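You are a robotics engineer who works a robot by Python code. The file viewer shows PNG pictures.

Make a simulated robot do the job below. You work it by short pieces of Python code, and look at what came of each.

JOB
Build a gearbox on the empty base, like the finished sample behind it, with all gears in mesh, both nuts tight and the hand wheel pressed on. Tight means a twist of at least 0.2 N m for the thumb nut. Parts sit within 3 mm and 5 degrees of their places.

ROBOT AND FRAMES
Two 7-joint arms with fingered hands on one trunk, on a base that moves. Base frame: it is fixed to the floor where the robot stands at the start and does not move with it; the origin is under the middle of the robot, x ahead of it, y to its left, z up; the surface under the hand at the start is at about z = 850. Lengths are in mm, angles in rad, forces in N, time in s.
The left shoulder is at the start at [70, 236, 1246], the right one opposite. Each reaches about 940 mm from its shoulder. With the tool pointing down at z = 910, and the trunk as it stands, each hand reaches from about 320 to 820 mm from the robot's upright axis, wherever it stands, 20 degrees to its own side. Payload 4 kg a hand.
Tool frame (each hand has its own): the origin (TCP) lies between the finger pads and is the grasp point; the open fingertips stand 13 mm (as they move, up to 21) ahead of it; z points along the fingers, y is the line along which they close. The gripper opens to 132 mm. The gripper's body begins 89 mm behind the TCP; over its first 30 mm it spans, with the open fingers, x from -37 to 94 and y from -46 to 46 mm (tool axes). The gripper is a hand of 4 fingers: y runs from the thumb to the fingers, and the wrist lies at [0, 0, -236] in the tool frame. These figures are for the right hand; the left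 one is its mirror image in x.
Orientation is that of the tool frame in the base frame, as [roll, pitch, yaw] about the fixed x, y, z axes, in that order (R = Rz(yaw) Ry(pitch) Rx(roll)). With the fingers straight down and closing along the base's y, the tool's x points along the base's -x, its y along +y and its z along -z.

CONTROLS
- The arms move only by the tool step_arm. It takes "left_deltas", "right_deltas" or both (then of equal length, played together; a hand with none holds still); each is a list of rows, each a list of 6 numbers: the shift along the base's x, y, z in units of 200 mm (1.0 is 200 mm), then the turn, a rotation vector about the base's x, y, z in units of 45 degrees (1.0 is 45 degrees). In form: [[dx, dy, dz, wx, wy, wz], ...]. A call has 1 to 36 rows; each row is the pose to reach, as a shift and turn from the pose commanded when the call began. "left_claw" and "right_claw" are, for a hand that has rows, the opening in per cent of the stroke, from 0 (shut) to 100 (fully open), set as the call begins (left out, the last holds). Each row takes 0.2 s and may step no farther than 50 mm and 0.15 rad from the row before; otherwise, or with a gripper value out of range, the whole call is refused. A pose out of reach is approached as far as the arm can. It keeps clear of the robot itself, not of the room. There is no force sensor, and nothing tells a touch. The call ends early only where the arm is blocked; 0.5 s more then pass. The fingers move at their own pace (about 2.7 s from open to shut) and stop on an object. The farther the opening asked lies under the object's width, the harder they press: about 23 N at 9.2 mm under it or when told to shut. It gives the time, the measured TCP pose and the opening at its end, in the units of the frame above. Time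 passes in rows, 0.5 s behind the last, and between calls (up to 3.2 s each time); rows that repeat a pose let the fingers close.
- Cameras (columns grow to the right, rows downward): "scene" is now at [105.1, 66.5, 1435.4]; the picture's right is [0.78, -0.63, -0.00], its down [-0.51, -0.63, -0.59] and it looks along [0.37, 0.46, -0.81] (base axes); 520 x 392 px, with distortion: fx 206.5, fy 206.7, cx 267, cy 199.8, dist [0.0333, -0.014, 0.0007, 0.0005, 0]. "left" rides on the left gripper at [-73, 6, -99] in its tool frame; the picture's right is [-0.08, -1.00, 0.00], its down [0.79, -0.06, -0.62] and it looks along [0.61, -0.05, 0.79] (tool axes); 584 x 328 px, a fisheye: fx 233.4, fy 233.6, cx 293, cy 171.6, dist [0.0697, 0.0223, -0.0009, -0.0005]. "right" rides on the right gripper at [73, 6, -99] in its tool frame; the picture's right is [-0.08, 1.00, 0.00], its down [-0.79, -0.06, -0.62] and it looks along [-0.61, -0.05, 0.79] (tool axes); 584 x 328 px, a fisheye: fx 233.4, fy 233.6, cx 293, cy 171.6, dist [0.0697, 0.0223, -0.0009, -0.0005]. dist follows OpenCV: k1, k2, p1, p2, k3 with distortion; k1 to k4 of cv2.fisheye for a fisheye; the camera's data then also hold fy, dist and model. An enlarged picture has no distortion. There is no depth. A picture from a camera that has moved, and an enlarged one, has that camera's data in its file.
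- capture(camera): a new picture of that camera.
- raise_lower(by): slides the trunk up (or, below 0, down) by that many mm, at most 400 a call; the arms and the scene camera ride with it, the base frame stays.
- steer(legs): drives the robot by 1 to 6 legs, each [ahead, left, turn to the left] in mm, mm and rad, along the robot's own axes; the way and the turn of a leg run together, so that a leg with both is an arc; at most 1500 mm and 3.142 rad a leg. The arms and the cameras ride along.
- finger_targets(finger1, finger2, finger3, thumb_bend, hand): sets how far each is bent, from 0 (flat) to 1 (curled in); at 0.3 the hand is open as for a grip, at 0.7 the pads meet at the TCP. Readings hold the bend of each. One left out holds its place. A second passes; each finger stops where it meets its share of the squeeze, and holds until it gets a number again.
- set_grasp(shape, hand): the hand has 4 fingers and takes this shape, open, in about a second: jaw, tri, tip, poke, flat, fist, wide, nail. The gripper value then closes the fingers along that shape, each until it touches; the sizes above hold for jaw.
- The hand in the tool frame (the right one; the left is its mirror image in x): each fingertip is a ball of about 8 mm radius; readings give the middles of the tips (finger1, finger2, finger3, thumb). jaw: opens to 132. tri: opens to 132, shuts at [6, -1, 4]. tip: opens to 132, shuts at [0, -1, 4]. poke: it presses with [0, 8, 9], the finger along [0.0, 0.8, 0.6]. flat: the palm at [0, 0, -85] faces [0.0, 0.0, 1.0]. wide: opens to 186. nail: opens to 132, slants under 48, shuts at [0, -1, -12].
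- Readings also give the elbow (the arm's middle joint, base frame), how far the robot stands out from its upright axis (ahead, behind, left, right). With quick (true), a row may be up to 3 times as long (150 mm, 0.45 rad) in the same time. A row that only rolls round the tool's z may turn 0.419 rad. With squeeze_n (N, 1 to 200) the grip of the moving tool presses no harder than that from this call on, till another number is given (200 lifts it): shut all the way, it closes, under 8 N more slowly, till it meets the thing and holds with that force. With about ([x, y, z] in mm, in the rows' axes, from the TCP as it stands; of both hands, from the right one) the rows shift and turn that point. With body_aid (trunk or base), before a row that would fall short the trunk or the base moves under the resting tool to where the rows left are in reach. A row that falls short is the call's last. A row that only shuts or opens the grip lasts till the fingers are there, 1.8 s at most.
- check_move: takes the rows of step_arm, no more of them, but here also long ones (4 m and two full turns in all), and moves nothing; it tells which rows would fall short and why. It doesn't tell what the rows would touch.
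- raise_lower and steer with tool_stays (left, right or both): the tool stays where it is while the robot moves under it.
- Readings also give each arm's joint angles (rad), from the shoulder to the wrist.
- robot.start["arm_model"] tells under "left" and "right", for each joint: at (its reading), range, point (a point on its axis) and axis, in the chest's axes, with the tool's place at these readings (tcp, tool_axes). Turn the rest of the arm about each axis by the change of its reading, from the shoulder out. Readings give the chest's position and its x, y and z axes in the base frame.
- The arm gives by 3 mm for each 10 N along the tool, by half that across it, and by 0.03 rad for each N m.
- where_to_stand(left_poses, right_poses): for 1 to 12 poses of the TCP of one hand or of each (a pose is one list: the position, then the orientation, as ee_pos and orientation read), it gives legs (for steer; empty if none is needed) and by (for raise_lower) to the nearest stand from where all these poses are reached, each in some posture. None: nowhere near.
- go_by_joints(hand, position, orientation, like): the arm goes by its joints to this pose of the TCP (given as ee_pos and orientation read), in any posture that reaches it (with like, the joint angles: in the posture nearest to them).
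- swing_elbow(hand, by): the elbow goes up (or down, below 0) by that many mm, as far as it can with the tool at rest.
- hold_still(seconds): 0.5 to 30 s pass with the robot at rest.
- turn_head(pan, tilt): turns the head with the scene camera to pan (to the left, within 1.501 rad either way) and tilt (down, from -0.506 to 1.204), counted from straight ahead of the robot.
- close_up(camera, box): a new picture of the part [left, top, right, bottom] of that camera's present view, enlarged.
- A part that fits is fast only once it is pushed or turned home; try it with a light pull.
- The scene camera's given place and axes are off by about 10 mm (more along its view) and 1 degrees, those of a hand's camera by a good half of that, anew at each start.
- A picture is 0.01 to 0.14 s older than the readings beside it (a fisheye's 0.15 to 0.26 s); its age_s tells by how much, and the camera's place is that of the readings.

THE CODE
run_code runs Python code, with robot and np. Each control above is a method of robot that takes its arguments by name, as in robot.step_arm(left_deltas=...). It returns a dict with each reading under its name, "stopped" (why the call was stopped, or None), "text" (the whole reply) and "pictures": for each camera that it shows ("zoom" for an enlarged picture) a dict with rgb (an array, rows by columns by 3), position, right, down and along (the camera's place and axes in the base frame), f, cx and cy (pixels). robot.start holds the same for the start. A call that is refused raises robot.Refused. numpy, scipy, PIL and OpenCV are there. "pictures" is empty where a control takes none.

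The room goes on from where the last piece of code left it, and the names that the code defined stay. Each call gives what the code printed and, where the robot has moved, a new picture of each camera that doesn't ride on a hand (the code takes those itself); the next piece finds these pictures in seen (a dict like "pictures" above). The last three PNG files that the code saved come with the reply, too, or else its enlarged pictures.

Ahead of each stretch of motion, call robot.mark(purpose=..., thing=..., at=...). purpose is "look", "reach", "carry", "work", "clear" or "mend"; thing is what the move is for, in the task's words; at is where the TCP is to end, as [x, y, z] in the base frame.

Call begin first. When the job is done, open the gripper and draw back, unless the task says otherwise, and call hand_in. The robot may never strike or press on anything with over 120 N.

Request:
begin()

```text
The code runs in /workdir/runs/start0.
time: 0.0
left_ee_pos: [78.0, 544.5, 1174.5]
left_orientation: [-3.14, 0.0, 3.14]
left_finger_gap: 131.7
left_shape: jaw
left_bend: [0.3, 0.3, 0.3, 0.3]
left_fingertips: [[-22.7, 73.2, 4.9], [-0.6, 73.5, 5.7], [23.1, 74.1, 4.9], [0.0, -76.2, 4.2]]
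left_joint angles: [2.375, 0.199, 0.932, 2.248, 1.257, 0.829, -2.852]
left_elbow: [289.6, 328.4, 1500.5]
right_ee_pos: [407.5, 60.5, 1161.0]
right_orientation: [-3.141, 0.001, 3.14]
right_finger_gap: 132.0
right_shape: jaw
right_bend: [0.3, 0.3, 0.3, 0.3]
right_fingertips: [[22.5, 74.5, 4.6], [-0.4, 73.6, 5.9], [-23.0, 74.4, 4.8], [0.2, -75.5, 3.7]]
right_joint angles: [2.573, 0.03, -1.977, 1.813, -0.92, 0.88, 1.874]
right_elbow: [267.7, -217.3, 1532.3]
trunk travel left (down, up): [-725.0, 215.0]
robot x, y, heading: [1.7, -0.5, 0.003]
stands out: [458.0, 288.0, 627.0, 302.0]
chest position: [3.0, 2.1, 1246.7]
chest axes: [[1.0, 0.0, -0.0023], [0.0, 1.0, -0.0016], [0.0023, 0.0016, 1.0]]
head pan, tilt: [0.892, 0.935]
at 0 s; pictures: scene
```

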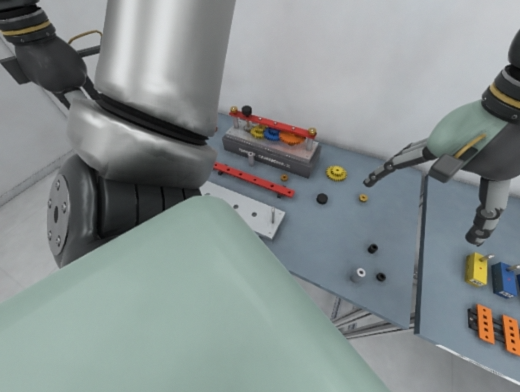

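```python
import numpy as np, cv2
from PIL import Image
print(robot.start.keys())
print(robot.start['text'])
print(robot.start['arm_model'])
r=robot.close_up(camera='scene', box=[190,90,350,210])
z=r['pictures']['zoom']; print({k:v for k,v in z.items() if k!='rgb'}, z['rgb'].shape)
Image.fromarray(z['rgb']).save('z1.png')
for c in ['left','right']:
    r=robot.capture(camera=c)
    p=r['pictures'][c]; print({k:v for k,v in p.items() if k!='rgb'})
    Image.fromarray(p['rgb']).resize((1168,656),Image.LANCZOS).save(c+'.png')
```

```text
dict_keys(['stopped', 'text', 'time', 'left_ee_pos', 'left_orientation', 'left_finger_gap', 'left_shape', 'left_bend', 'left_fingertips', 'left_joint angles', 'left_elbow', 'right_ee_pos', 'right_orientation', 'right_finger_gap', 'right_shape', 'right_bend', 'right_fingertips', 'right_joint angles', 'right_elbow', 'trunk travel left (down, up)', 'robot x, y, heading', 'stands out', 'chest position', 'chest axes', 'head pan, tilt', 'pictures', 'arm_model'])
time: 0.0
left_ee_pos: [78.0, 544.5, 1174.5]
left_orientation: [-3.14, 0.0, 3.14]
left_finger_gap: 131.7
left_shape: jaw
left_bend: [0.3, 0.3, 0.3, 0.3]
left_fingertips: [[-22.7, 73.2, 4.9], [-0.6, 73.5, 5.7], [23.1, 74.1, 4.9], [0.0, -76.2, 4.2]]
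left_joint angles: [2.375, 0.199, 0.932, 2.248, 1.257, 0.829, -2.852]
left_elbow: [289.6, 328.4, 1500.5]
right_ee_pos: [407.5, 60.5, 1161.0]
right_orientation: [-3.141, 0.001, 3.14]
right_finger_gap: 132.0
right_shape: jaw
right_bend: [0.3, 0.3, 0.3, 0.3]
right_fingertips: [[22.5, 74.5, 4.6], [-0.4, 73.6, 5.9], [-23.0, 74.4, 4.8], [0.2, -75.5, 3.7]]
right_joint angles: [2.573, 0.03, -1.977, 1.813, -0.92, 0.88, 1.874]
right_elbow: [267.7, -217.3, 1532.3]
trunk travel left (down, up): [-725.0, 215.0]
robot x, y, heading: [1.7, -0.5, 0.003]
stands out: [458.0, 288.0, 627.0, 302.0]
chest position: [3.0, 2.1, 1246.7]
chest axes: [[1.0, 0.0, -0.0023], [0.0, 1.0, -0.0016], [0.0023, 0.0016, 1.0]]
head pan, tilt: [0.892, 0.935]
{'left': {'at': [2.37504, 0.19897, 0.93235, 2.24798, 1.25699, 0.82903, -2.85204], 'range': [[-1.15192, 2.96706], [-0.40143, 2.56563], [-2.56563, 2.56563], [0.03491, 2.51327], [-1.46608, 1.46608], [-2.00713, 2.00713], [-3.00197, 3.00197]], 'point': [[67.2, 160.3, 0.7], [67.2, 233.5, 0.8], [137.9, 254.0, 74.6], [285.9, 326.5, 256.1], [54.8, 484.1, 220.3], [71.5, 539.6, 167.5], [71.7, 539.7, 112.5]], 'axis': [[0.0, -1.0, -0.0016], [-0.7219, -0.0011, 0.692], [-0.6783, -0.1966, -0.708], [-0.4982, -0.5852, 0.6398], [-0.1903, -0.6461, -0.7391], [-0.9584, 0.2854, -0.0028], [-0.0034, -0.0019, 1.0]], 'slides': [False, False, False, False, False, False, False], 'tcp': [72.3, 540.1, -68.9], 'tool_axes': [[-1.0, -0.0001, -0.0034], [-0.0001, 1.0, 0.0019], [0.0034, 0.0019, -1.0]]}, 'right': {'at': [2.57227, 0.03037, -1.97676, 1.81287, -0.92014, 0.88052, 1.87396], 'range': [[-1.15192, 2.96706], [-0.40143, 2.56563], [-2.56563, 2.56563], [0.03491, 2.51327], [-1.46608, 1.46608], [-2.00713, 2.00713], [-3.00197, 3.00197]], 'point': [[67.2, -164.3, 0.2], [67.2, -237.5, 0.0], [123.1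, -240.8, 87.9], [264.6, -219.7, 287.0], [342.2, 38.3, 203.8], [400.1, 56.4, 154.1], [400.4, 56.5, 99.1]], 'axis': [[0.0, -1.0, -0.0016], [0.8435, 0.0009, -0.5372], [0.5369, -0.0316, 0.843], [-0.7685, 0.3939, 0.5042], [0.6047, 0.1894, 0.7736], [-0.299, 0.9542, 0.0001], [0.0039, 0.0013, -1.0]], 'slides': [False, False, False, False, False, False, False], 'tcp': [401.1, 56.7, -82.3], 'tool_axes': [[-1.0, -0.0006, -0.0039], [-0.0006, 1.0, 0.0013], [0.0039, 0.0013, -1.0]]}}
{'position': array([ 105.1,   66.5, 1435.4]), 'right': array([ 7.783e-01, -6.279e-01, -7.000e-04]), 'down': array([-0.5067, -0.6273, -0.5914]), 'along': array([ 0.3709,  0.4607, -0.8064]), 'f': 674.6, 'cx': 250.4, 'cy': 356.9, 'age_s': 0.024} (392, 520, 3)
{'position': array([ 151.4,  550.6, 1273.2]), 'right': array([ 7.74e-02, -9.97e-01,  9.00e-04]), 'down': array([-0.7842, -0.0602,  0.6176]), 'along': array([-0.6156, -0.0486, -0.7865]), 'f': 233.4, 'cx': 293.0, 'cy': 171.6, 'fy': 233.6, 'dist': array([ 0.0697,  0.0223, -0.0009, -0.0005]), 'model': 'fisheye', 'age_s': 0.231}
{'position': array([ 332. ,   66.1, 1258.2]), 'right': array([ 0.0772,  0.997 , -0.0016]), 'down': array([ 0.7849, -0.0598,  0.6167]), 'along': array([ 0.6147, -0.0488, -0.7872]), 'f': 233.4, 'cx': 293.0, 'cy': 171.6, 'fy': 233.6, 'dist': array([ 0.0697,  0.0223, -0.0009, -0.0005]), 'model': 'fisheye', 'age_s': 0.219}
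at 0 s; pictures: z1.png, left.png, right.png
```

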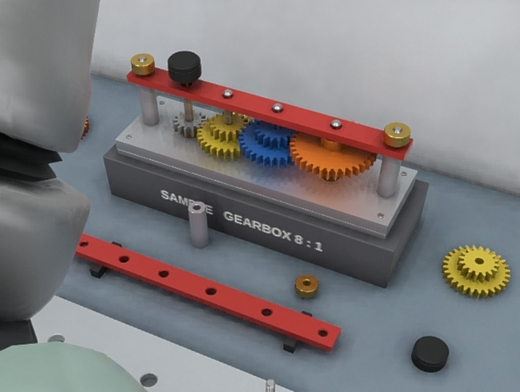

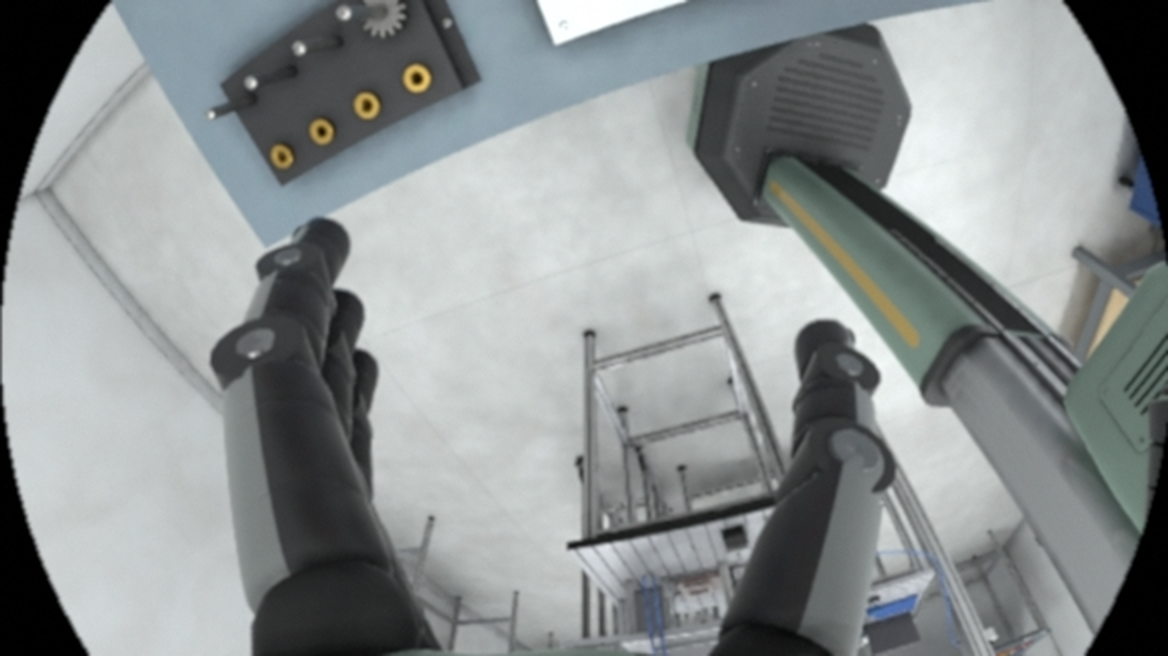

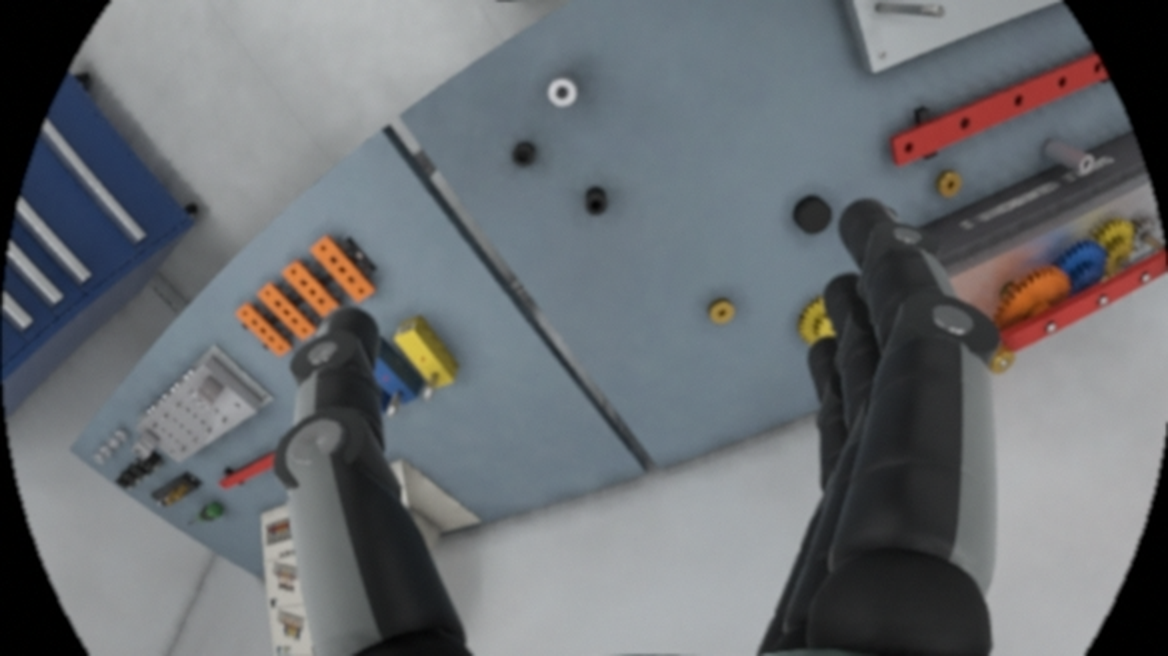

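```python
import pickle
PICS={}
def zoom(cam,box,name,scale=2):
    r=robot.close_up(camera=cam, box=[int(b) for b in box])
    z=r['pictures']['zoom']; PICS[name]=z
    im=Image.fromarray(z['rgb']); 
    if scale!=1: im=im.resize((int(im.width*scale),int(im.height*scale)),Image.LANCZOS)
    im.save(name+'.png'); return z
zoom('scene',[220,100,325,180],'s_sample')
zoom('scene',[190,150,320,250],'s_base')
zoom('left',[80,0,260,110],'l_rack')
```

```text
at 0 s; pictures: s_sample.png, s_base.png, l_rack.png
```

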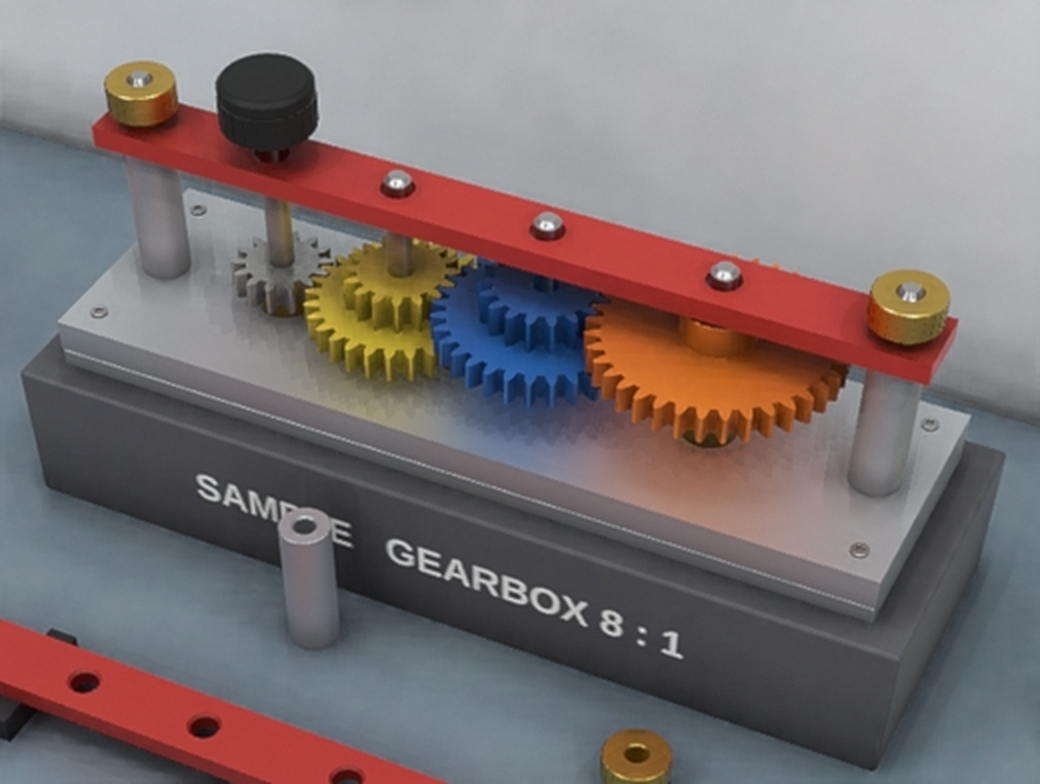

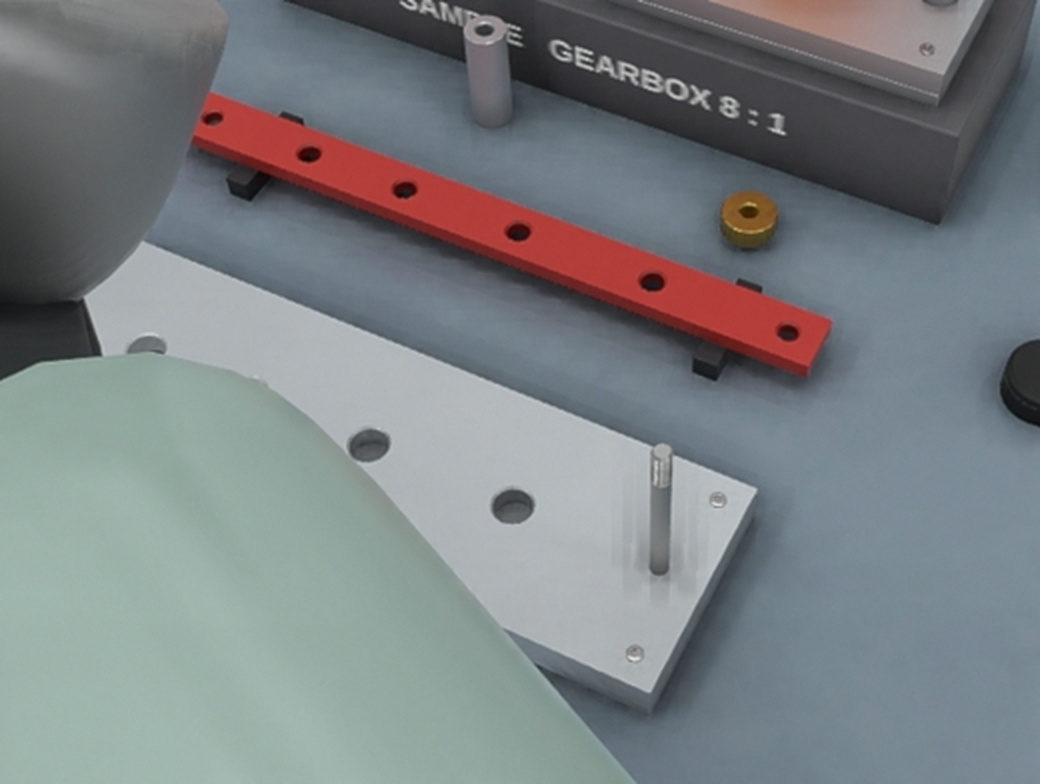

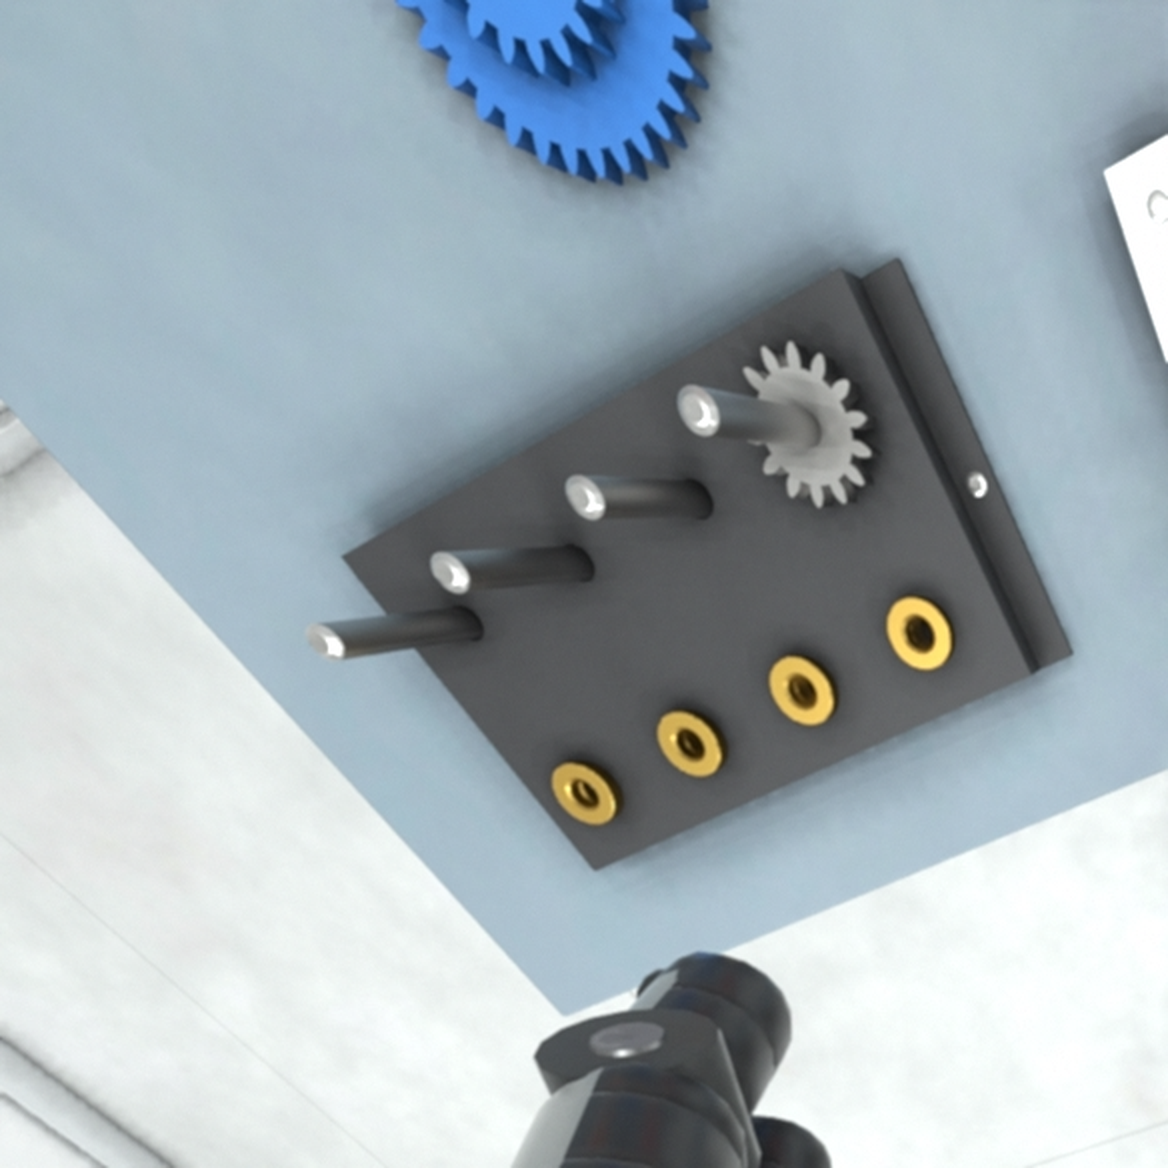

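```python
from scipy.spatial.transform import Rotation as Rot
def ray(p,u,v):
    f=p['f']; fy=p.get('fy',f)
    if 'dist' in p and p.get('model')=='fisheye':
        K=np.array([[f,0,p['cx']],[0,fy,p['cy']],[0,0,1.]])
        xd=(u-p['cx'])/f; yd=(v-p['cy'])/fy; thd=np.hypot(xd,yd); k=p['dist']; th=thd
        for _ in range(30):
            g=th*(1+k[0]*th**2+k[1]*th**4+k[2]*th**6+k[3]*th**8)-thd
            dg=1+3*k[0]*th**2+5*k[1]*th**4+7*k[2]*th**6+9*k[3]*th**8
            th-=g/dg
        s=np.sin(th)/max(thd,1e-9); d=np.array([xd*s,yd*s,np.cos(th)])
    elif 'dist' in p:
        K=np.array([[f,0,p['cx']],[0,fy,p['cy']],[0,0,1.]])
        q=cv2.undistortPoints(np.array([[[u,v]]],float),K,np.array(p['dist'],float))[0,0]; d=np.array([q[0],q[1],1])
    else:
        d=np.array([(u-p['cx'])/f,(v-p['cy'])/fy,1.])
    w=d[0]*np.array(p['right'])+d[1]*np.array(p['down'])+d[2]*np.array(p['along'])
    return np.array(p['position'],float), w/np.linalg.norm(w)
def onz(p,u,v,z,s=1):
    o,d=ray(p,(u+.5)/s-.5,(v+.5)/s-.5); return o+d*(z-o[2])/d[2]
def proj(p,P,s=1):
    q=np.array(P,float)-np.array(p['position']); x=q@p['right']; y=q@p['down']; z=q@p['along']
    f=p['f']; fy=p.get('fy',f)
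    if p.get('model')=='fisheye':
        r=np.hypot(x,y); th=np.arctan2(r,z); k=p['dist']; thd=th*(1+k[0]*th**2+k[1]*th**4+k[2]*th**6+k[3]*th**8)
        u,v=p['cx']+f*thd*x/r,p['cy']+fy*thd*y/r
    elif 'dist' in p:
        K=np.array([[f,0,p['cx']],[0,fy,p['cy']],[0,0,1.]])
        u,v=cv2.projectPoints(np.array([[x,y,z]]),np.zeros(3),np.zeros(3),K,np.array(p['dist'],float))[0][0,0]
    else: u,v=p['cx']+f*x/z,p['cy']+fy*y/z
    return np.array([(u+.5)*s-.5,(v+.5)*s-.5])
def tri(obs):
    A=np.zeros((3,3));b=np.zeros(3);R=[]
    for p,u,v,s in obs:
        o,d=ray(p,(u+.5)/s-.5,(v+.5)/s-.5); M=np.eye(3)-np.outer(d,d); A+=M;b+=M@o;R.append((o,M))
    X=np.linalg.solve(A,b); return X,[round(float(np.linalg.norm(M@(X-o))),2) for o,M in R]
np.set_printoptions(precision=2,suppress=True,linewidth=150)
S0=robot.start['pictures']['scene']; print({k:v for k,v in S0.items() if k!='rgb'})
for n,uv in dict(basecorner1=(284,211),basecorner2=(273,238),ygear=(336,173),wheel=(322,199),nut1=(363,198),nut2=(285,179),sp1=(372,248),sp2=(380,277),post=(360,275),tablefront1=(292,272),tablefront2=(412,328),back=(425,175)).items():
    print(n,onz(S0,*uv,850))
zoom('right',[230,20,330,120],'r_sp')
zoom('right',[440,60,584,200],'r_sample')
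zoom('left',[130,0,400,60],'l_2')
```

```text
{'position': array([ 105.1,   66.5, 1435.4]), 'right': array([ 0.78, -0.63, -0.  ]), 'down': array([-0.51, -0.63, -0.59]), 'along': array([ 0.37,  0.46, -0.81]), 'f': 206.5, 'cx': 267.0, 'cy': 199.8, 'fy': 206.7, 'dist': array([ 0.03, -0.01,  0.  ,  0.  ,  0.  ]), 'model': 'radial', 'age_s': 0.024}
basecorner1 [389.6  328.36 850.  ]
basecorner2 [296.9  275.42 850.  ]
ygear [662.51 333.34 850.  ]
wheel [526.99 282.21 850.  ]
nut1 [641.64 195.32 850.  ]
nut2 [488.85 434.13 850.  ]
sp1 [505.92  66.41 850.  ]
sp2 [450.48   3.89 850.  ]
post [412.5   40.77 850.  ]
tablefront1 [272.   163.16 850.  ]
tablefront2 [ 405.58 -110.5   850.  ]
back [913.4  115.79 850.  ]
at 0 s; pictures: r_sp.png, r_sample.png, l_2.png
```

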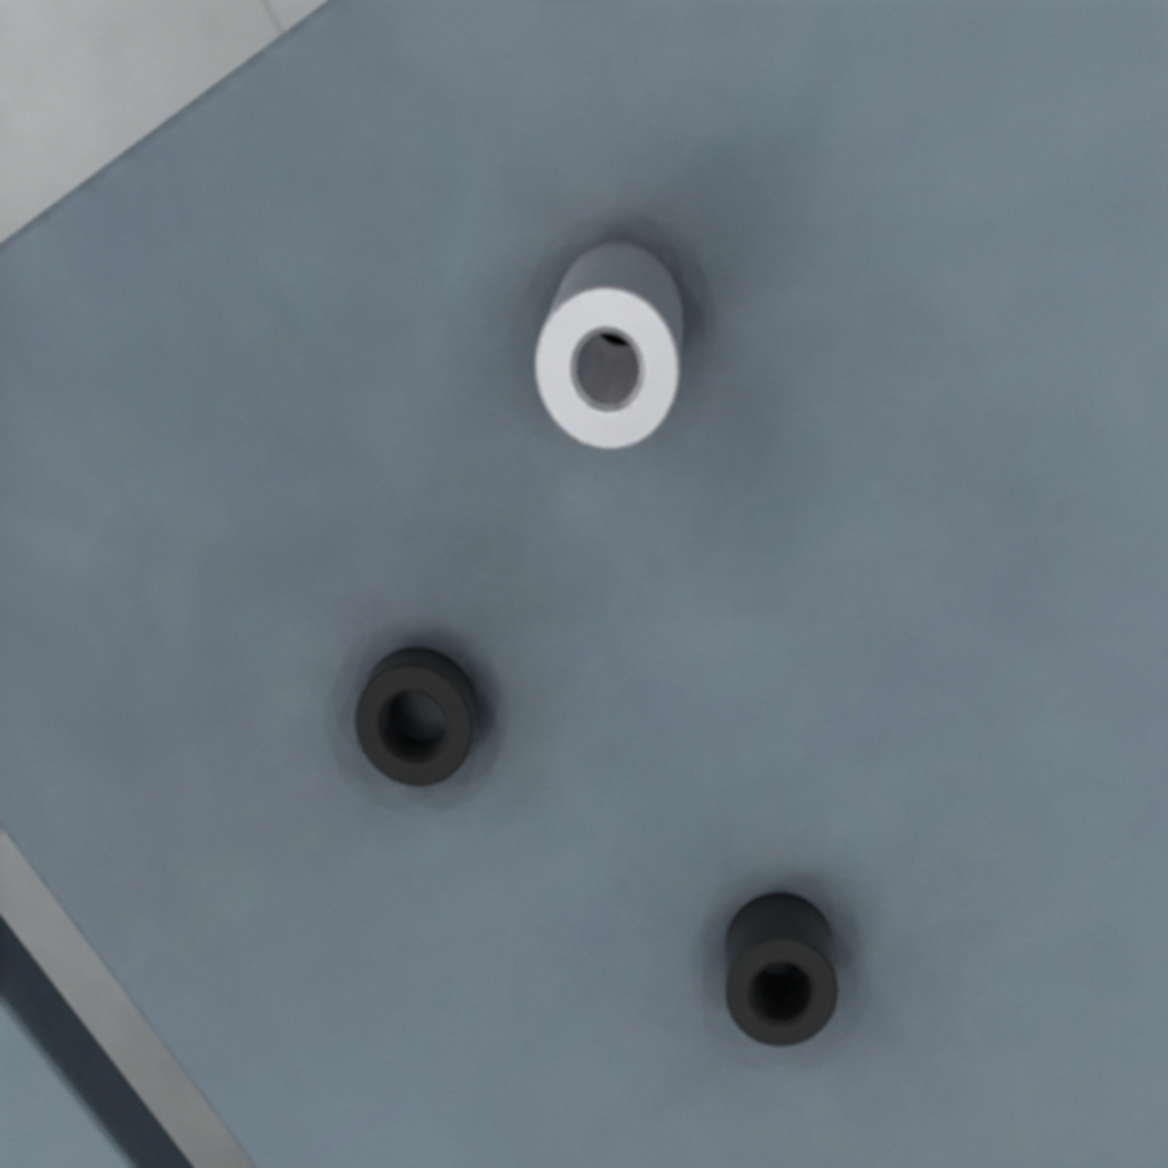

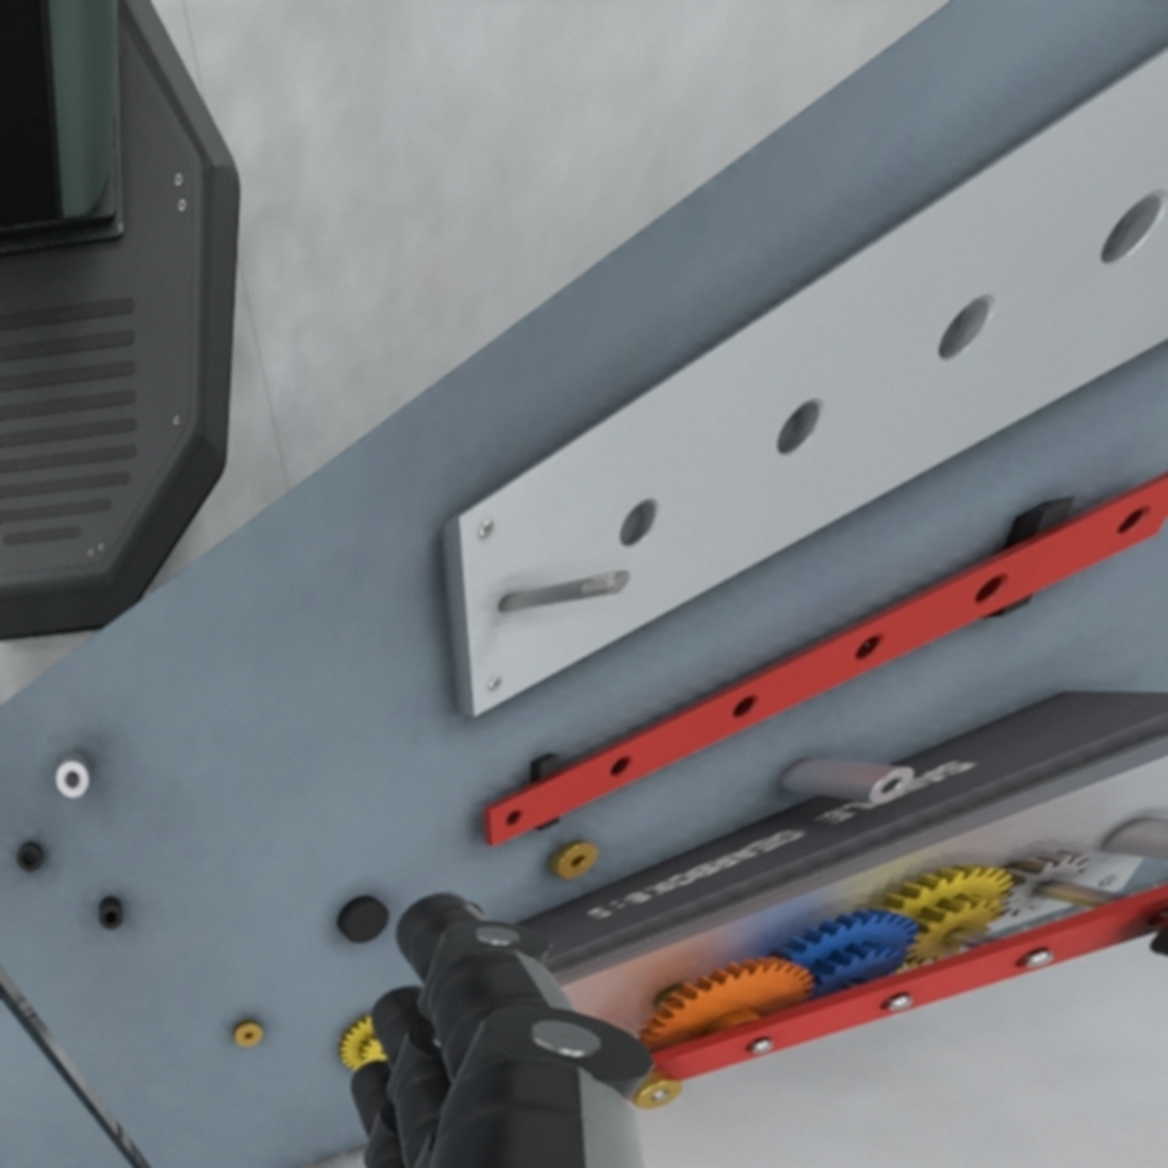

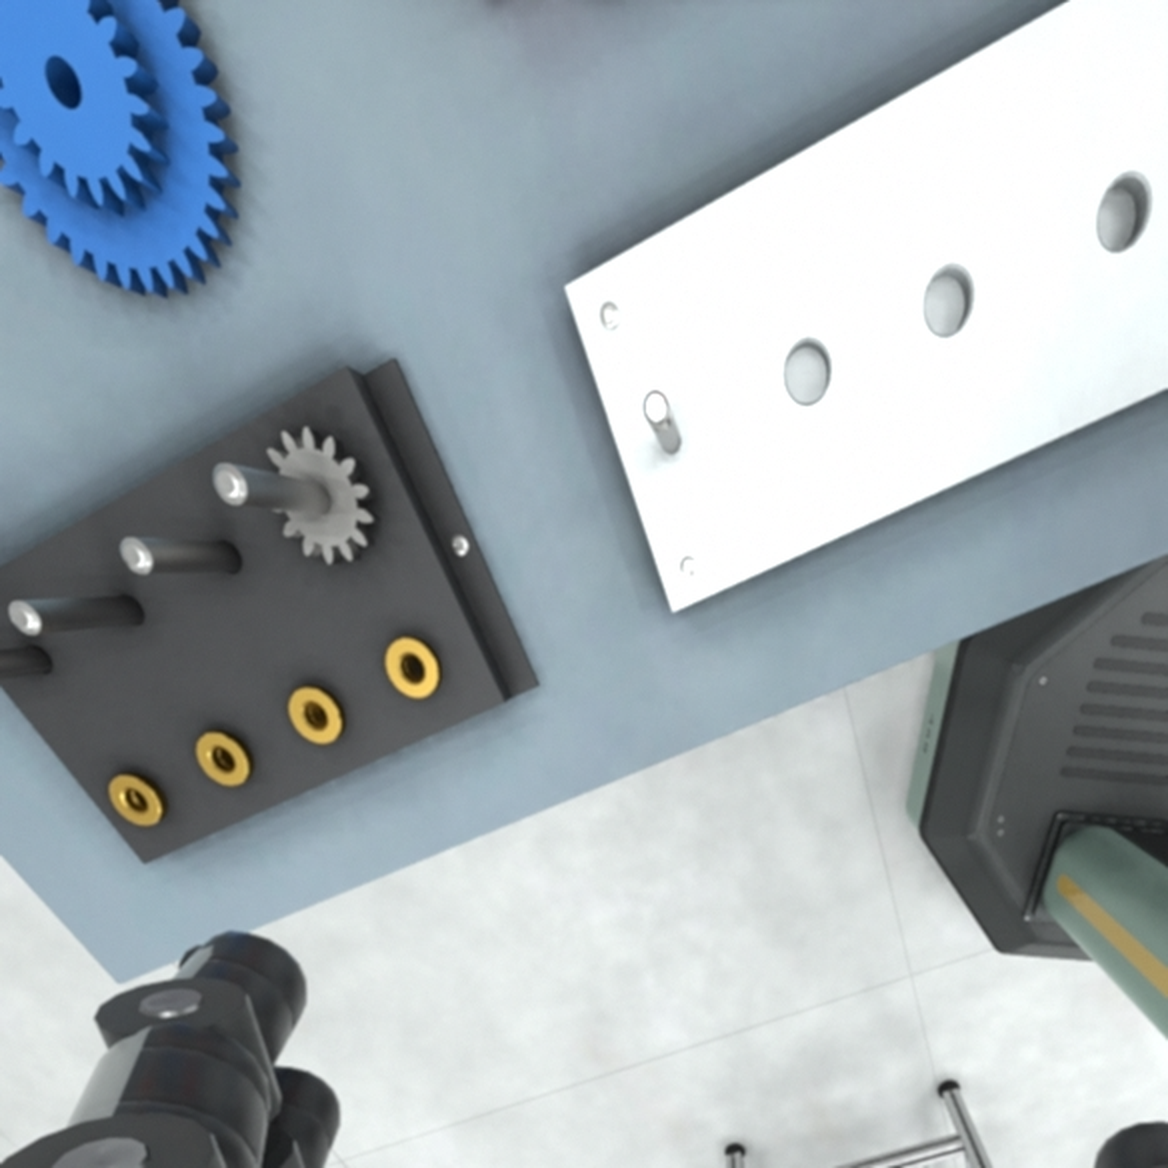

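```python
for n in ['l_2','r_sample','r_sp','l_rack']: print(n,{k:v for k,v in PICS[n].items() if k!='rgb'})
zoom('right',[100,220,220,328],'r_card')
zoom('left',[60,0,420,10],'l_3')
zoom('scene',[195,100,260,150],'s_left')
```

```text
l_2 {'position': array([ 151.4,  550.6, 1273.2]), 'right': array([ 0.08, -1.  ,  0.  ]), 'down': array([-0.78, -0.06,  0.62]), 'along': array([-0.62, -0.05, -0.79]), 'f': 386.6, 'cx': 364.7, 'cy': 582.2, 'age_s': 0.231}
r_sample {'position': array([ 332. ,   66.1, 1258.2]), 'right': array([ 0.08,  1.  , -0.  ]), 'down': array([ 0.78, -0.06,  0.62]), 'along': array([ 0.61, -0.05, -0.79]), 'f': 249.1, 'cx': 49.7, 'cy': 534.0, 'age_s': 0.219}
r_sp {'position': array([ 332. ,   66.1, 1258.2]), 'right': array([ 0.08,  1.  , -0.  ]), 'down': array([ 0.78, -0.06,  0.62]), 'along': array([ 0.61, -0.05, -0.79]), 'f': 1123.7, 'cx': 364.9, 'cy': 835.4, 'age_s': 0.219}
l_rack {'position': array([ 151.4,  550.6, 1273.2]), 'right': array([ 0.08, -1.  ,  0.  ]), 'down': array([-0.78, -0.06,  0.62]), 'along': array([-0.62, -0.05, -0.79]), 'f': 468.3, 'cx': 651.7, 'cy': 617.4, 'age_s': 0.231}
at 0 s; pictures: r_card.png, l_3.png, s_left.png
```

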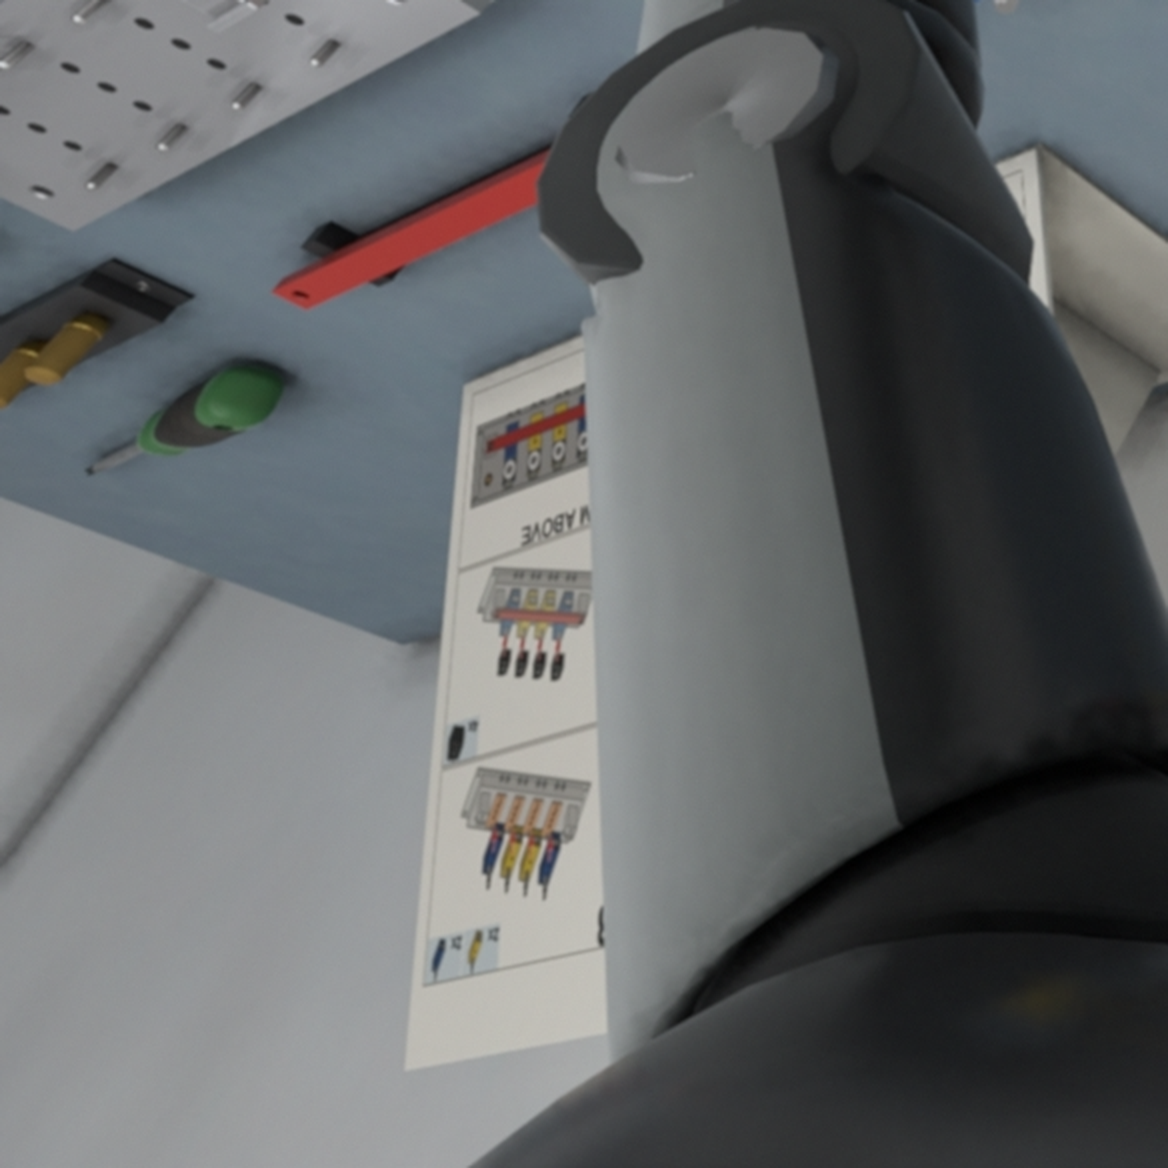

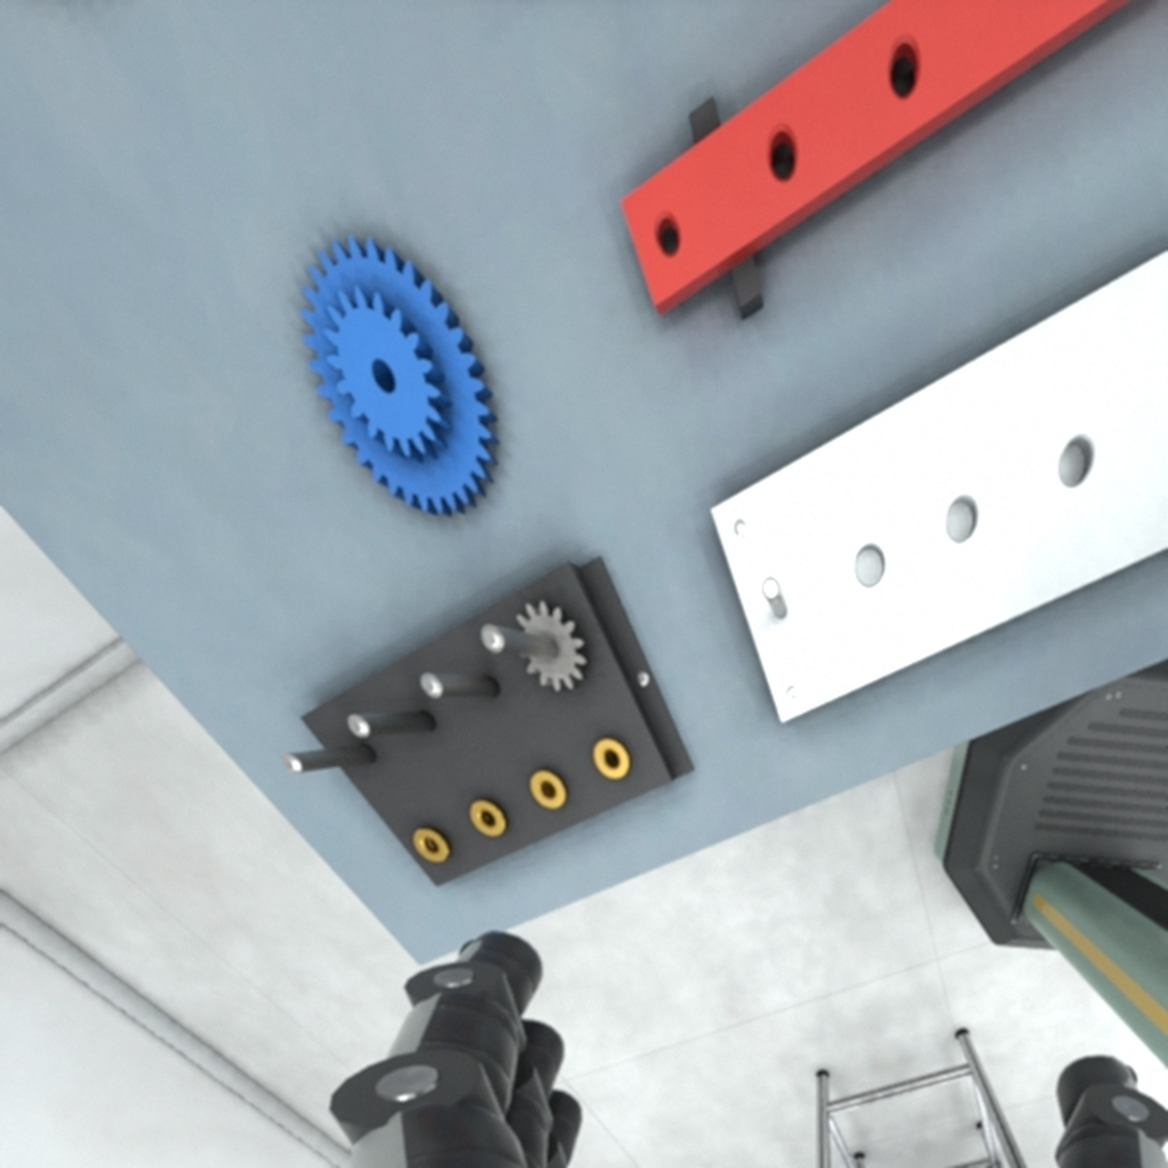

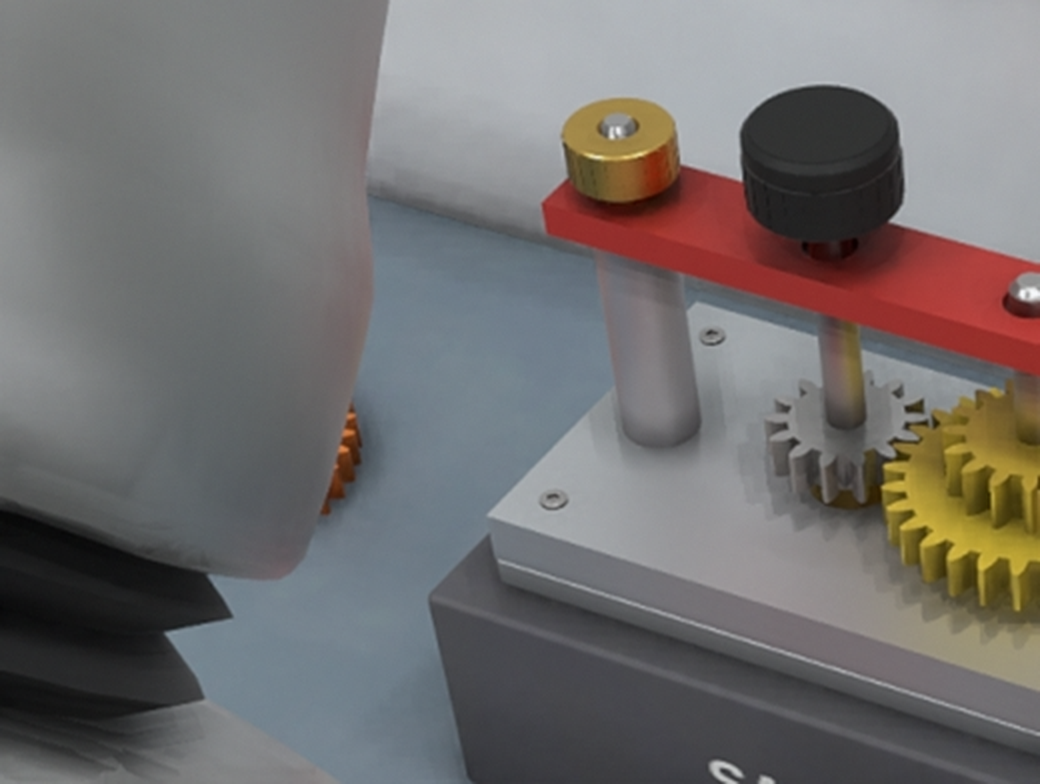

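```python
P=PICS
# base corners and holes
print('right-back base corner',tri([(P['s_base'],757,489,2),(P['r_sample'],474,715,2)]))
print('right-front base corner',tri([(P['s_base'],651,694,2),(P['r_sample'],458,518,2)]))
print('hole4',tri([(P['s_base'],513,506,2),(P['r_sample'],638,522,2)]))
print('hole3',tri([(P['s_base'],369,444,2),(P['r_sample'],799,426,2),(P['l_2'],1124,211,2)]))
print('hole2',tri([(P['r_sample'],966,326,2),(P['l_2'],948,300,2)]))
print('hole1',tri([(P['r_sample'],1134,226,2),(P['l_2'],807,371,2)]))
print('stud top',tri([(P['s_base'],661,451,2),(P['r_sample'],621,582,2)]))
print('stud bot',tri([(P['s_base'],659,569,2),(P['r_sample'],508,602,2)]))
for a,b in [((788,332),(513,818)),((652,282),(620,766)),((518,231),(744,706)),((405,189),(868,646)),((309,154),(990,589)),((212,118),(1133,519))]:
    print('bridge hole',tri([(P['s_base'],*a,2),(P['r_sample'],*b,2)]))
print('post top',tri([(P['s_base'],484,30,2),(P['r_sample'],891,783,2)]))
print('nut',tri([(P['s_base'],749,211,2),(P['r_sample'],575,860,2)]))
for n,uv in dict(b1=(430,845),b2=(488,818),b3=(548,789),b4=(611,759),blue=(385,376),s1=(360,755),s4=(548,648),corner=(420,963),bl=(712,509),fl=(782,721)).items():
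    print(n,onz(P['l_3'],*uv,870,2))
```

```text
right-back base corner (array([370.14, 301.47, 881.38]), [6.58, 6.58])
right-front base corner (array([282.02, 261.67, 877.37]), [5.03, 5.03])
hole4 (array([291.24, 360.89, 873.61]), [6.67, 6.67])
hole3 (array([260.13, 425.02, 868.5 ]), [9.6, 5.89, 6.3])
hole2 (array([232.38, 477.87, 860.57]), [1.88, 1.88])
hole1 (array([210.45, 526.1 , 860.01]), [1.75, 1.75])
stud top (array([318.69, 303.35, 954.4 ]), [6.37, 6.37])
stud bot (array([317.72, 300.52, 878.72]), [5.02, 5.02])
bridge hole (array([434.47, 353.91, 878.57]), [7.64, 7.64])
bridge hole (array([408.7 , 415.55, 873.76]), [8.01, 8.01])
bridge hole (array([381.52, 479.82, 870.01]), [8.69, 8.69])
bridge hole (array([356.66, 536.06, 867.81]), [8.94, 8.94])
bridge hole (array([335.21, 587.38, 864.81]), [8.56, 8.56])
bridge hole (array([311.47, 639.06, 863.61]), [8.96, 8.96])
post top (array([428.09, 568.27, 902.78]), [9.84, 9.84])
nut (array([472.03, 421.53, 869.68]), [9.59, 9.59])
b1 [ 37.4  830.06 870.  ]
b2 [ 59.2  781.44 870.  ]
b3 [ 81.1  733.92 870.  ]
b4 [102.42 687.12 870.  ]
blue [252.95 768.38 870.  ]
s1 [ 91.71 854.66 870.  ]
s4 [157.17 715.11 870.  ]
corner [-59.88 875.64 870.  ]
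bl [221.74 613.21 870.  ]
fl [132.19 572.83 870.  ]
at 0 s; pictures: none, as the robot has not moved
```

```python
r=robot.capture(camera='right'); print({k:v for k,v in r.items() if k not in('pictures',)}); print(r['pictures']['right']['position'])
print('orange edge',onz(P['s_left'],360,440,860,2), onz(P['s_left'],325,510,850,2))
for n,uv in dict(tl=(372,192),tr=(545,238)).items(): print(n,onz(P['s_left'],*uv,850,2))
AM=robot.start['arm_model']
def fk(h,q,full=False):
    m=AM[h]; R=np.eye(3); t=np.zeros(3); pts=[];axs=[]
    for i in range(7):
        a=np.array(m['axis'][i]); a=a/np.linalg.norm(a); p=np.array(m['point'][i])
        pts.append(R@p+t); axs.append(R@a)
        Ri=Rot.from_rotvec(a*(q[i]-m['at'][i])).as_matrix()
        t=R@(p-Ri@p)+t; R=R@Ri
    T=R@np.array(m['tcp'])+t; A=R@np.array(m['tool_axes']).T
    return (T,A,np.array(pts),np.array(axs)) if full else (T,A)
for h in ['left','right']:
    T,A,pts,axs=fk(h,np.zeros(7),True); print(h,T,'\n',A,'\n',pts,'\n',axs)
```

```text
{'stopped': None, 'text': 'taken', 'taken': ''}
[ 332.    66.1 1258.2]
orange edge [448.54 857.81 860.  ] [428.99 848.55 850.  ]
tl [526.2  984.22 850.  ]
tr [555.29 926.99 850.  ]
left [  69.35  235.15 -941.6 ] 
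 [[-0.  1.  0.]
 [ 1.  0.  0.]
 [ 0.  0. -1.]] 
 [[  67.2   160.3     0.7 ]
 [  67.19  233.5     0.83]
 [  67.44  233.68 -103.41]
 [  99.38  234.13 -346.47]
 [  68.62  234.59 -626.8 ]
 [  68.78  234.74 -705.2 ]
 [  68.9   234.84 -760.2 ]] 
 [[ 0. -1. -0.]
 [ 1.  0.  0.]
 [-0. -0.  1.]
 [ 0. -1. -0.]
 [ 1. -0.  0.]
 [ 0. -1. -0.]
 [-0. -0.  1.]]
right [  69.05 -235.85 -942.26] 
 [[-0.  1.  0.]
 [ 1.  0.  0.]
 [ 0.  0. -1.]] 
 [[  67.2  -164.3     0.2 ]
 [  67.16 -237.5     0.15]
 [  67.46 -237.33 -104.07]
 [  99.36 -236.87 -347.15]
 [  68.53 -236.44 -627.43]
 [  68.7  -236.26 -705.86]
 [  68.72 -236.17 -760.86]] 
 [[ 0. -1. -0.]
 [-1.  0. -0.]
 [ 0.  0. -1.]
 [-0. -1. -0.]
 [-1.  0. -0.]
 [-0. -1. -0.]
 [ 0.  0. -1.]]
at 0 s; pictures: none, as the robot has not moved
```

```python
th=np.radians(24.5); n_=np.array([np.cos(th),np.sin(th)]); l_=np.array([-np.sin(th),np.cos(th)])
ab=lambda X:np.array([X[:2]@n_,X[:2]@l_,X[2]])
for uv in [(0,890),(340,1150),(0,720),(120,640)]: print('floorline',ab(onz(P['l_3'],*uv,0,2)))
for uv in [(420,963),(0,508),(1168,657)]: print('table',ab(onz(P['l_3'],*uv,850,2)))
for uv in [(0,638),(140,600),(228,460),(240,180)]: print('robot base',ab(onz(P['r_sample'],*uv,250,2)), onz(P['r_sample'],*uv,250,2))
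zoom('scene',[290,260,450,380],'s_under')
zoom('left',[0,40,150,250],'l_wall',1.5)
```

```text
floorline [ 687.6  2464.47    0.  ]
floorline [-269.09 2489.36    0.  ]
floorline [ 890.14 2028.75    0.  ]
floorline [ 885.65 1657.44    0.  ]
table [305.78 840.65 850.  ]
table [597.96 842.85 850.  ]
table [303.39 222.65 850.  ]
robot base [ 212.17 -189.47  250.  ] [271.63 -84.43 250.  ]
robot base [277.69  17.14 250.  ] [245.58 130.76 250.  ]
robot base [212.67 177.48 250.  ] [119.92 249.7  250.  ]
robot base [ 33.38 255.96 250.  ] [-75.77 246.76 250.  ]
at 0 s; pictures: s_under.png, l_wall.png
```

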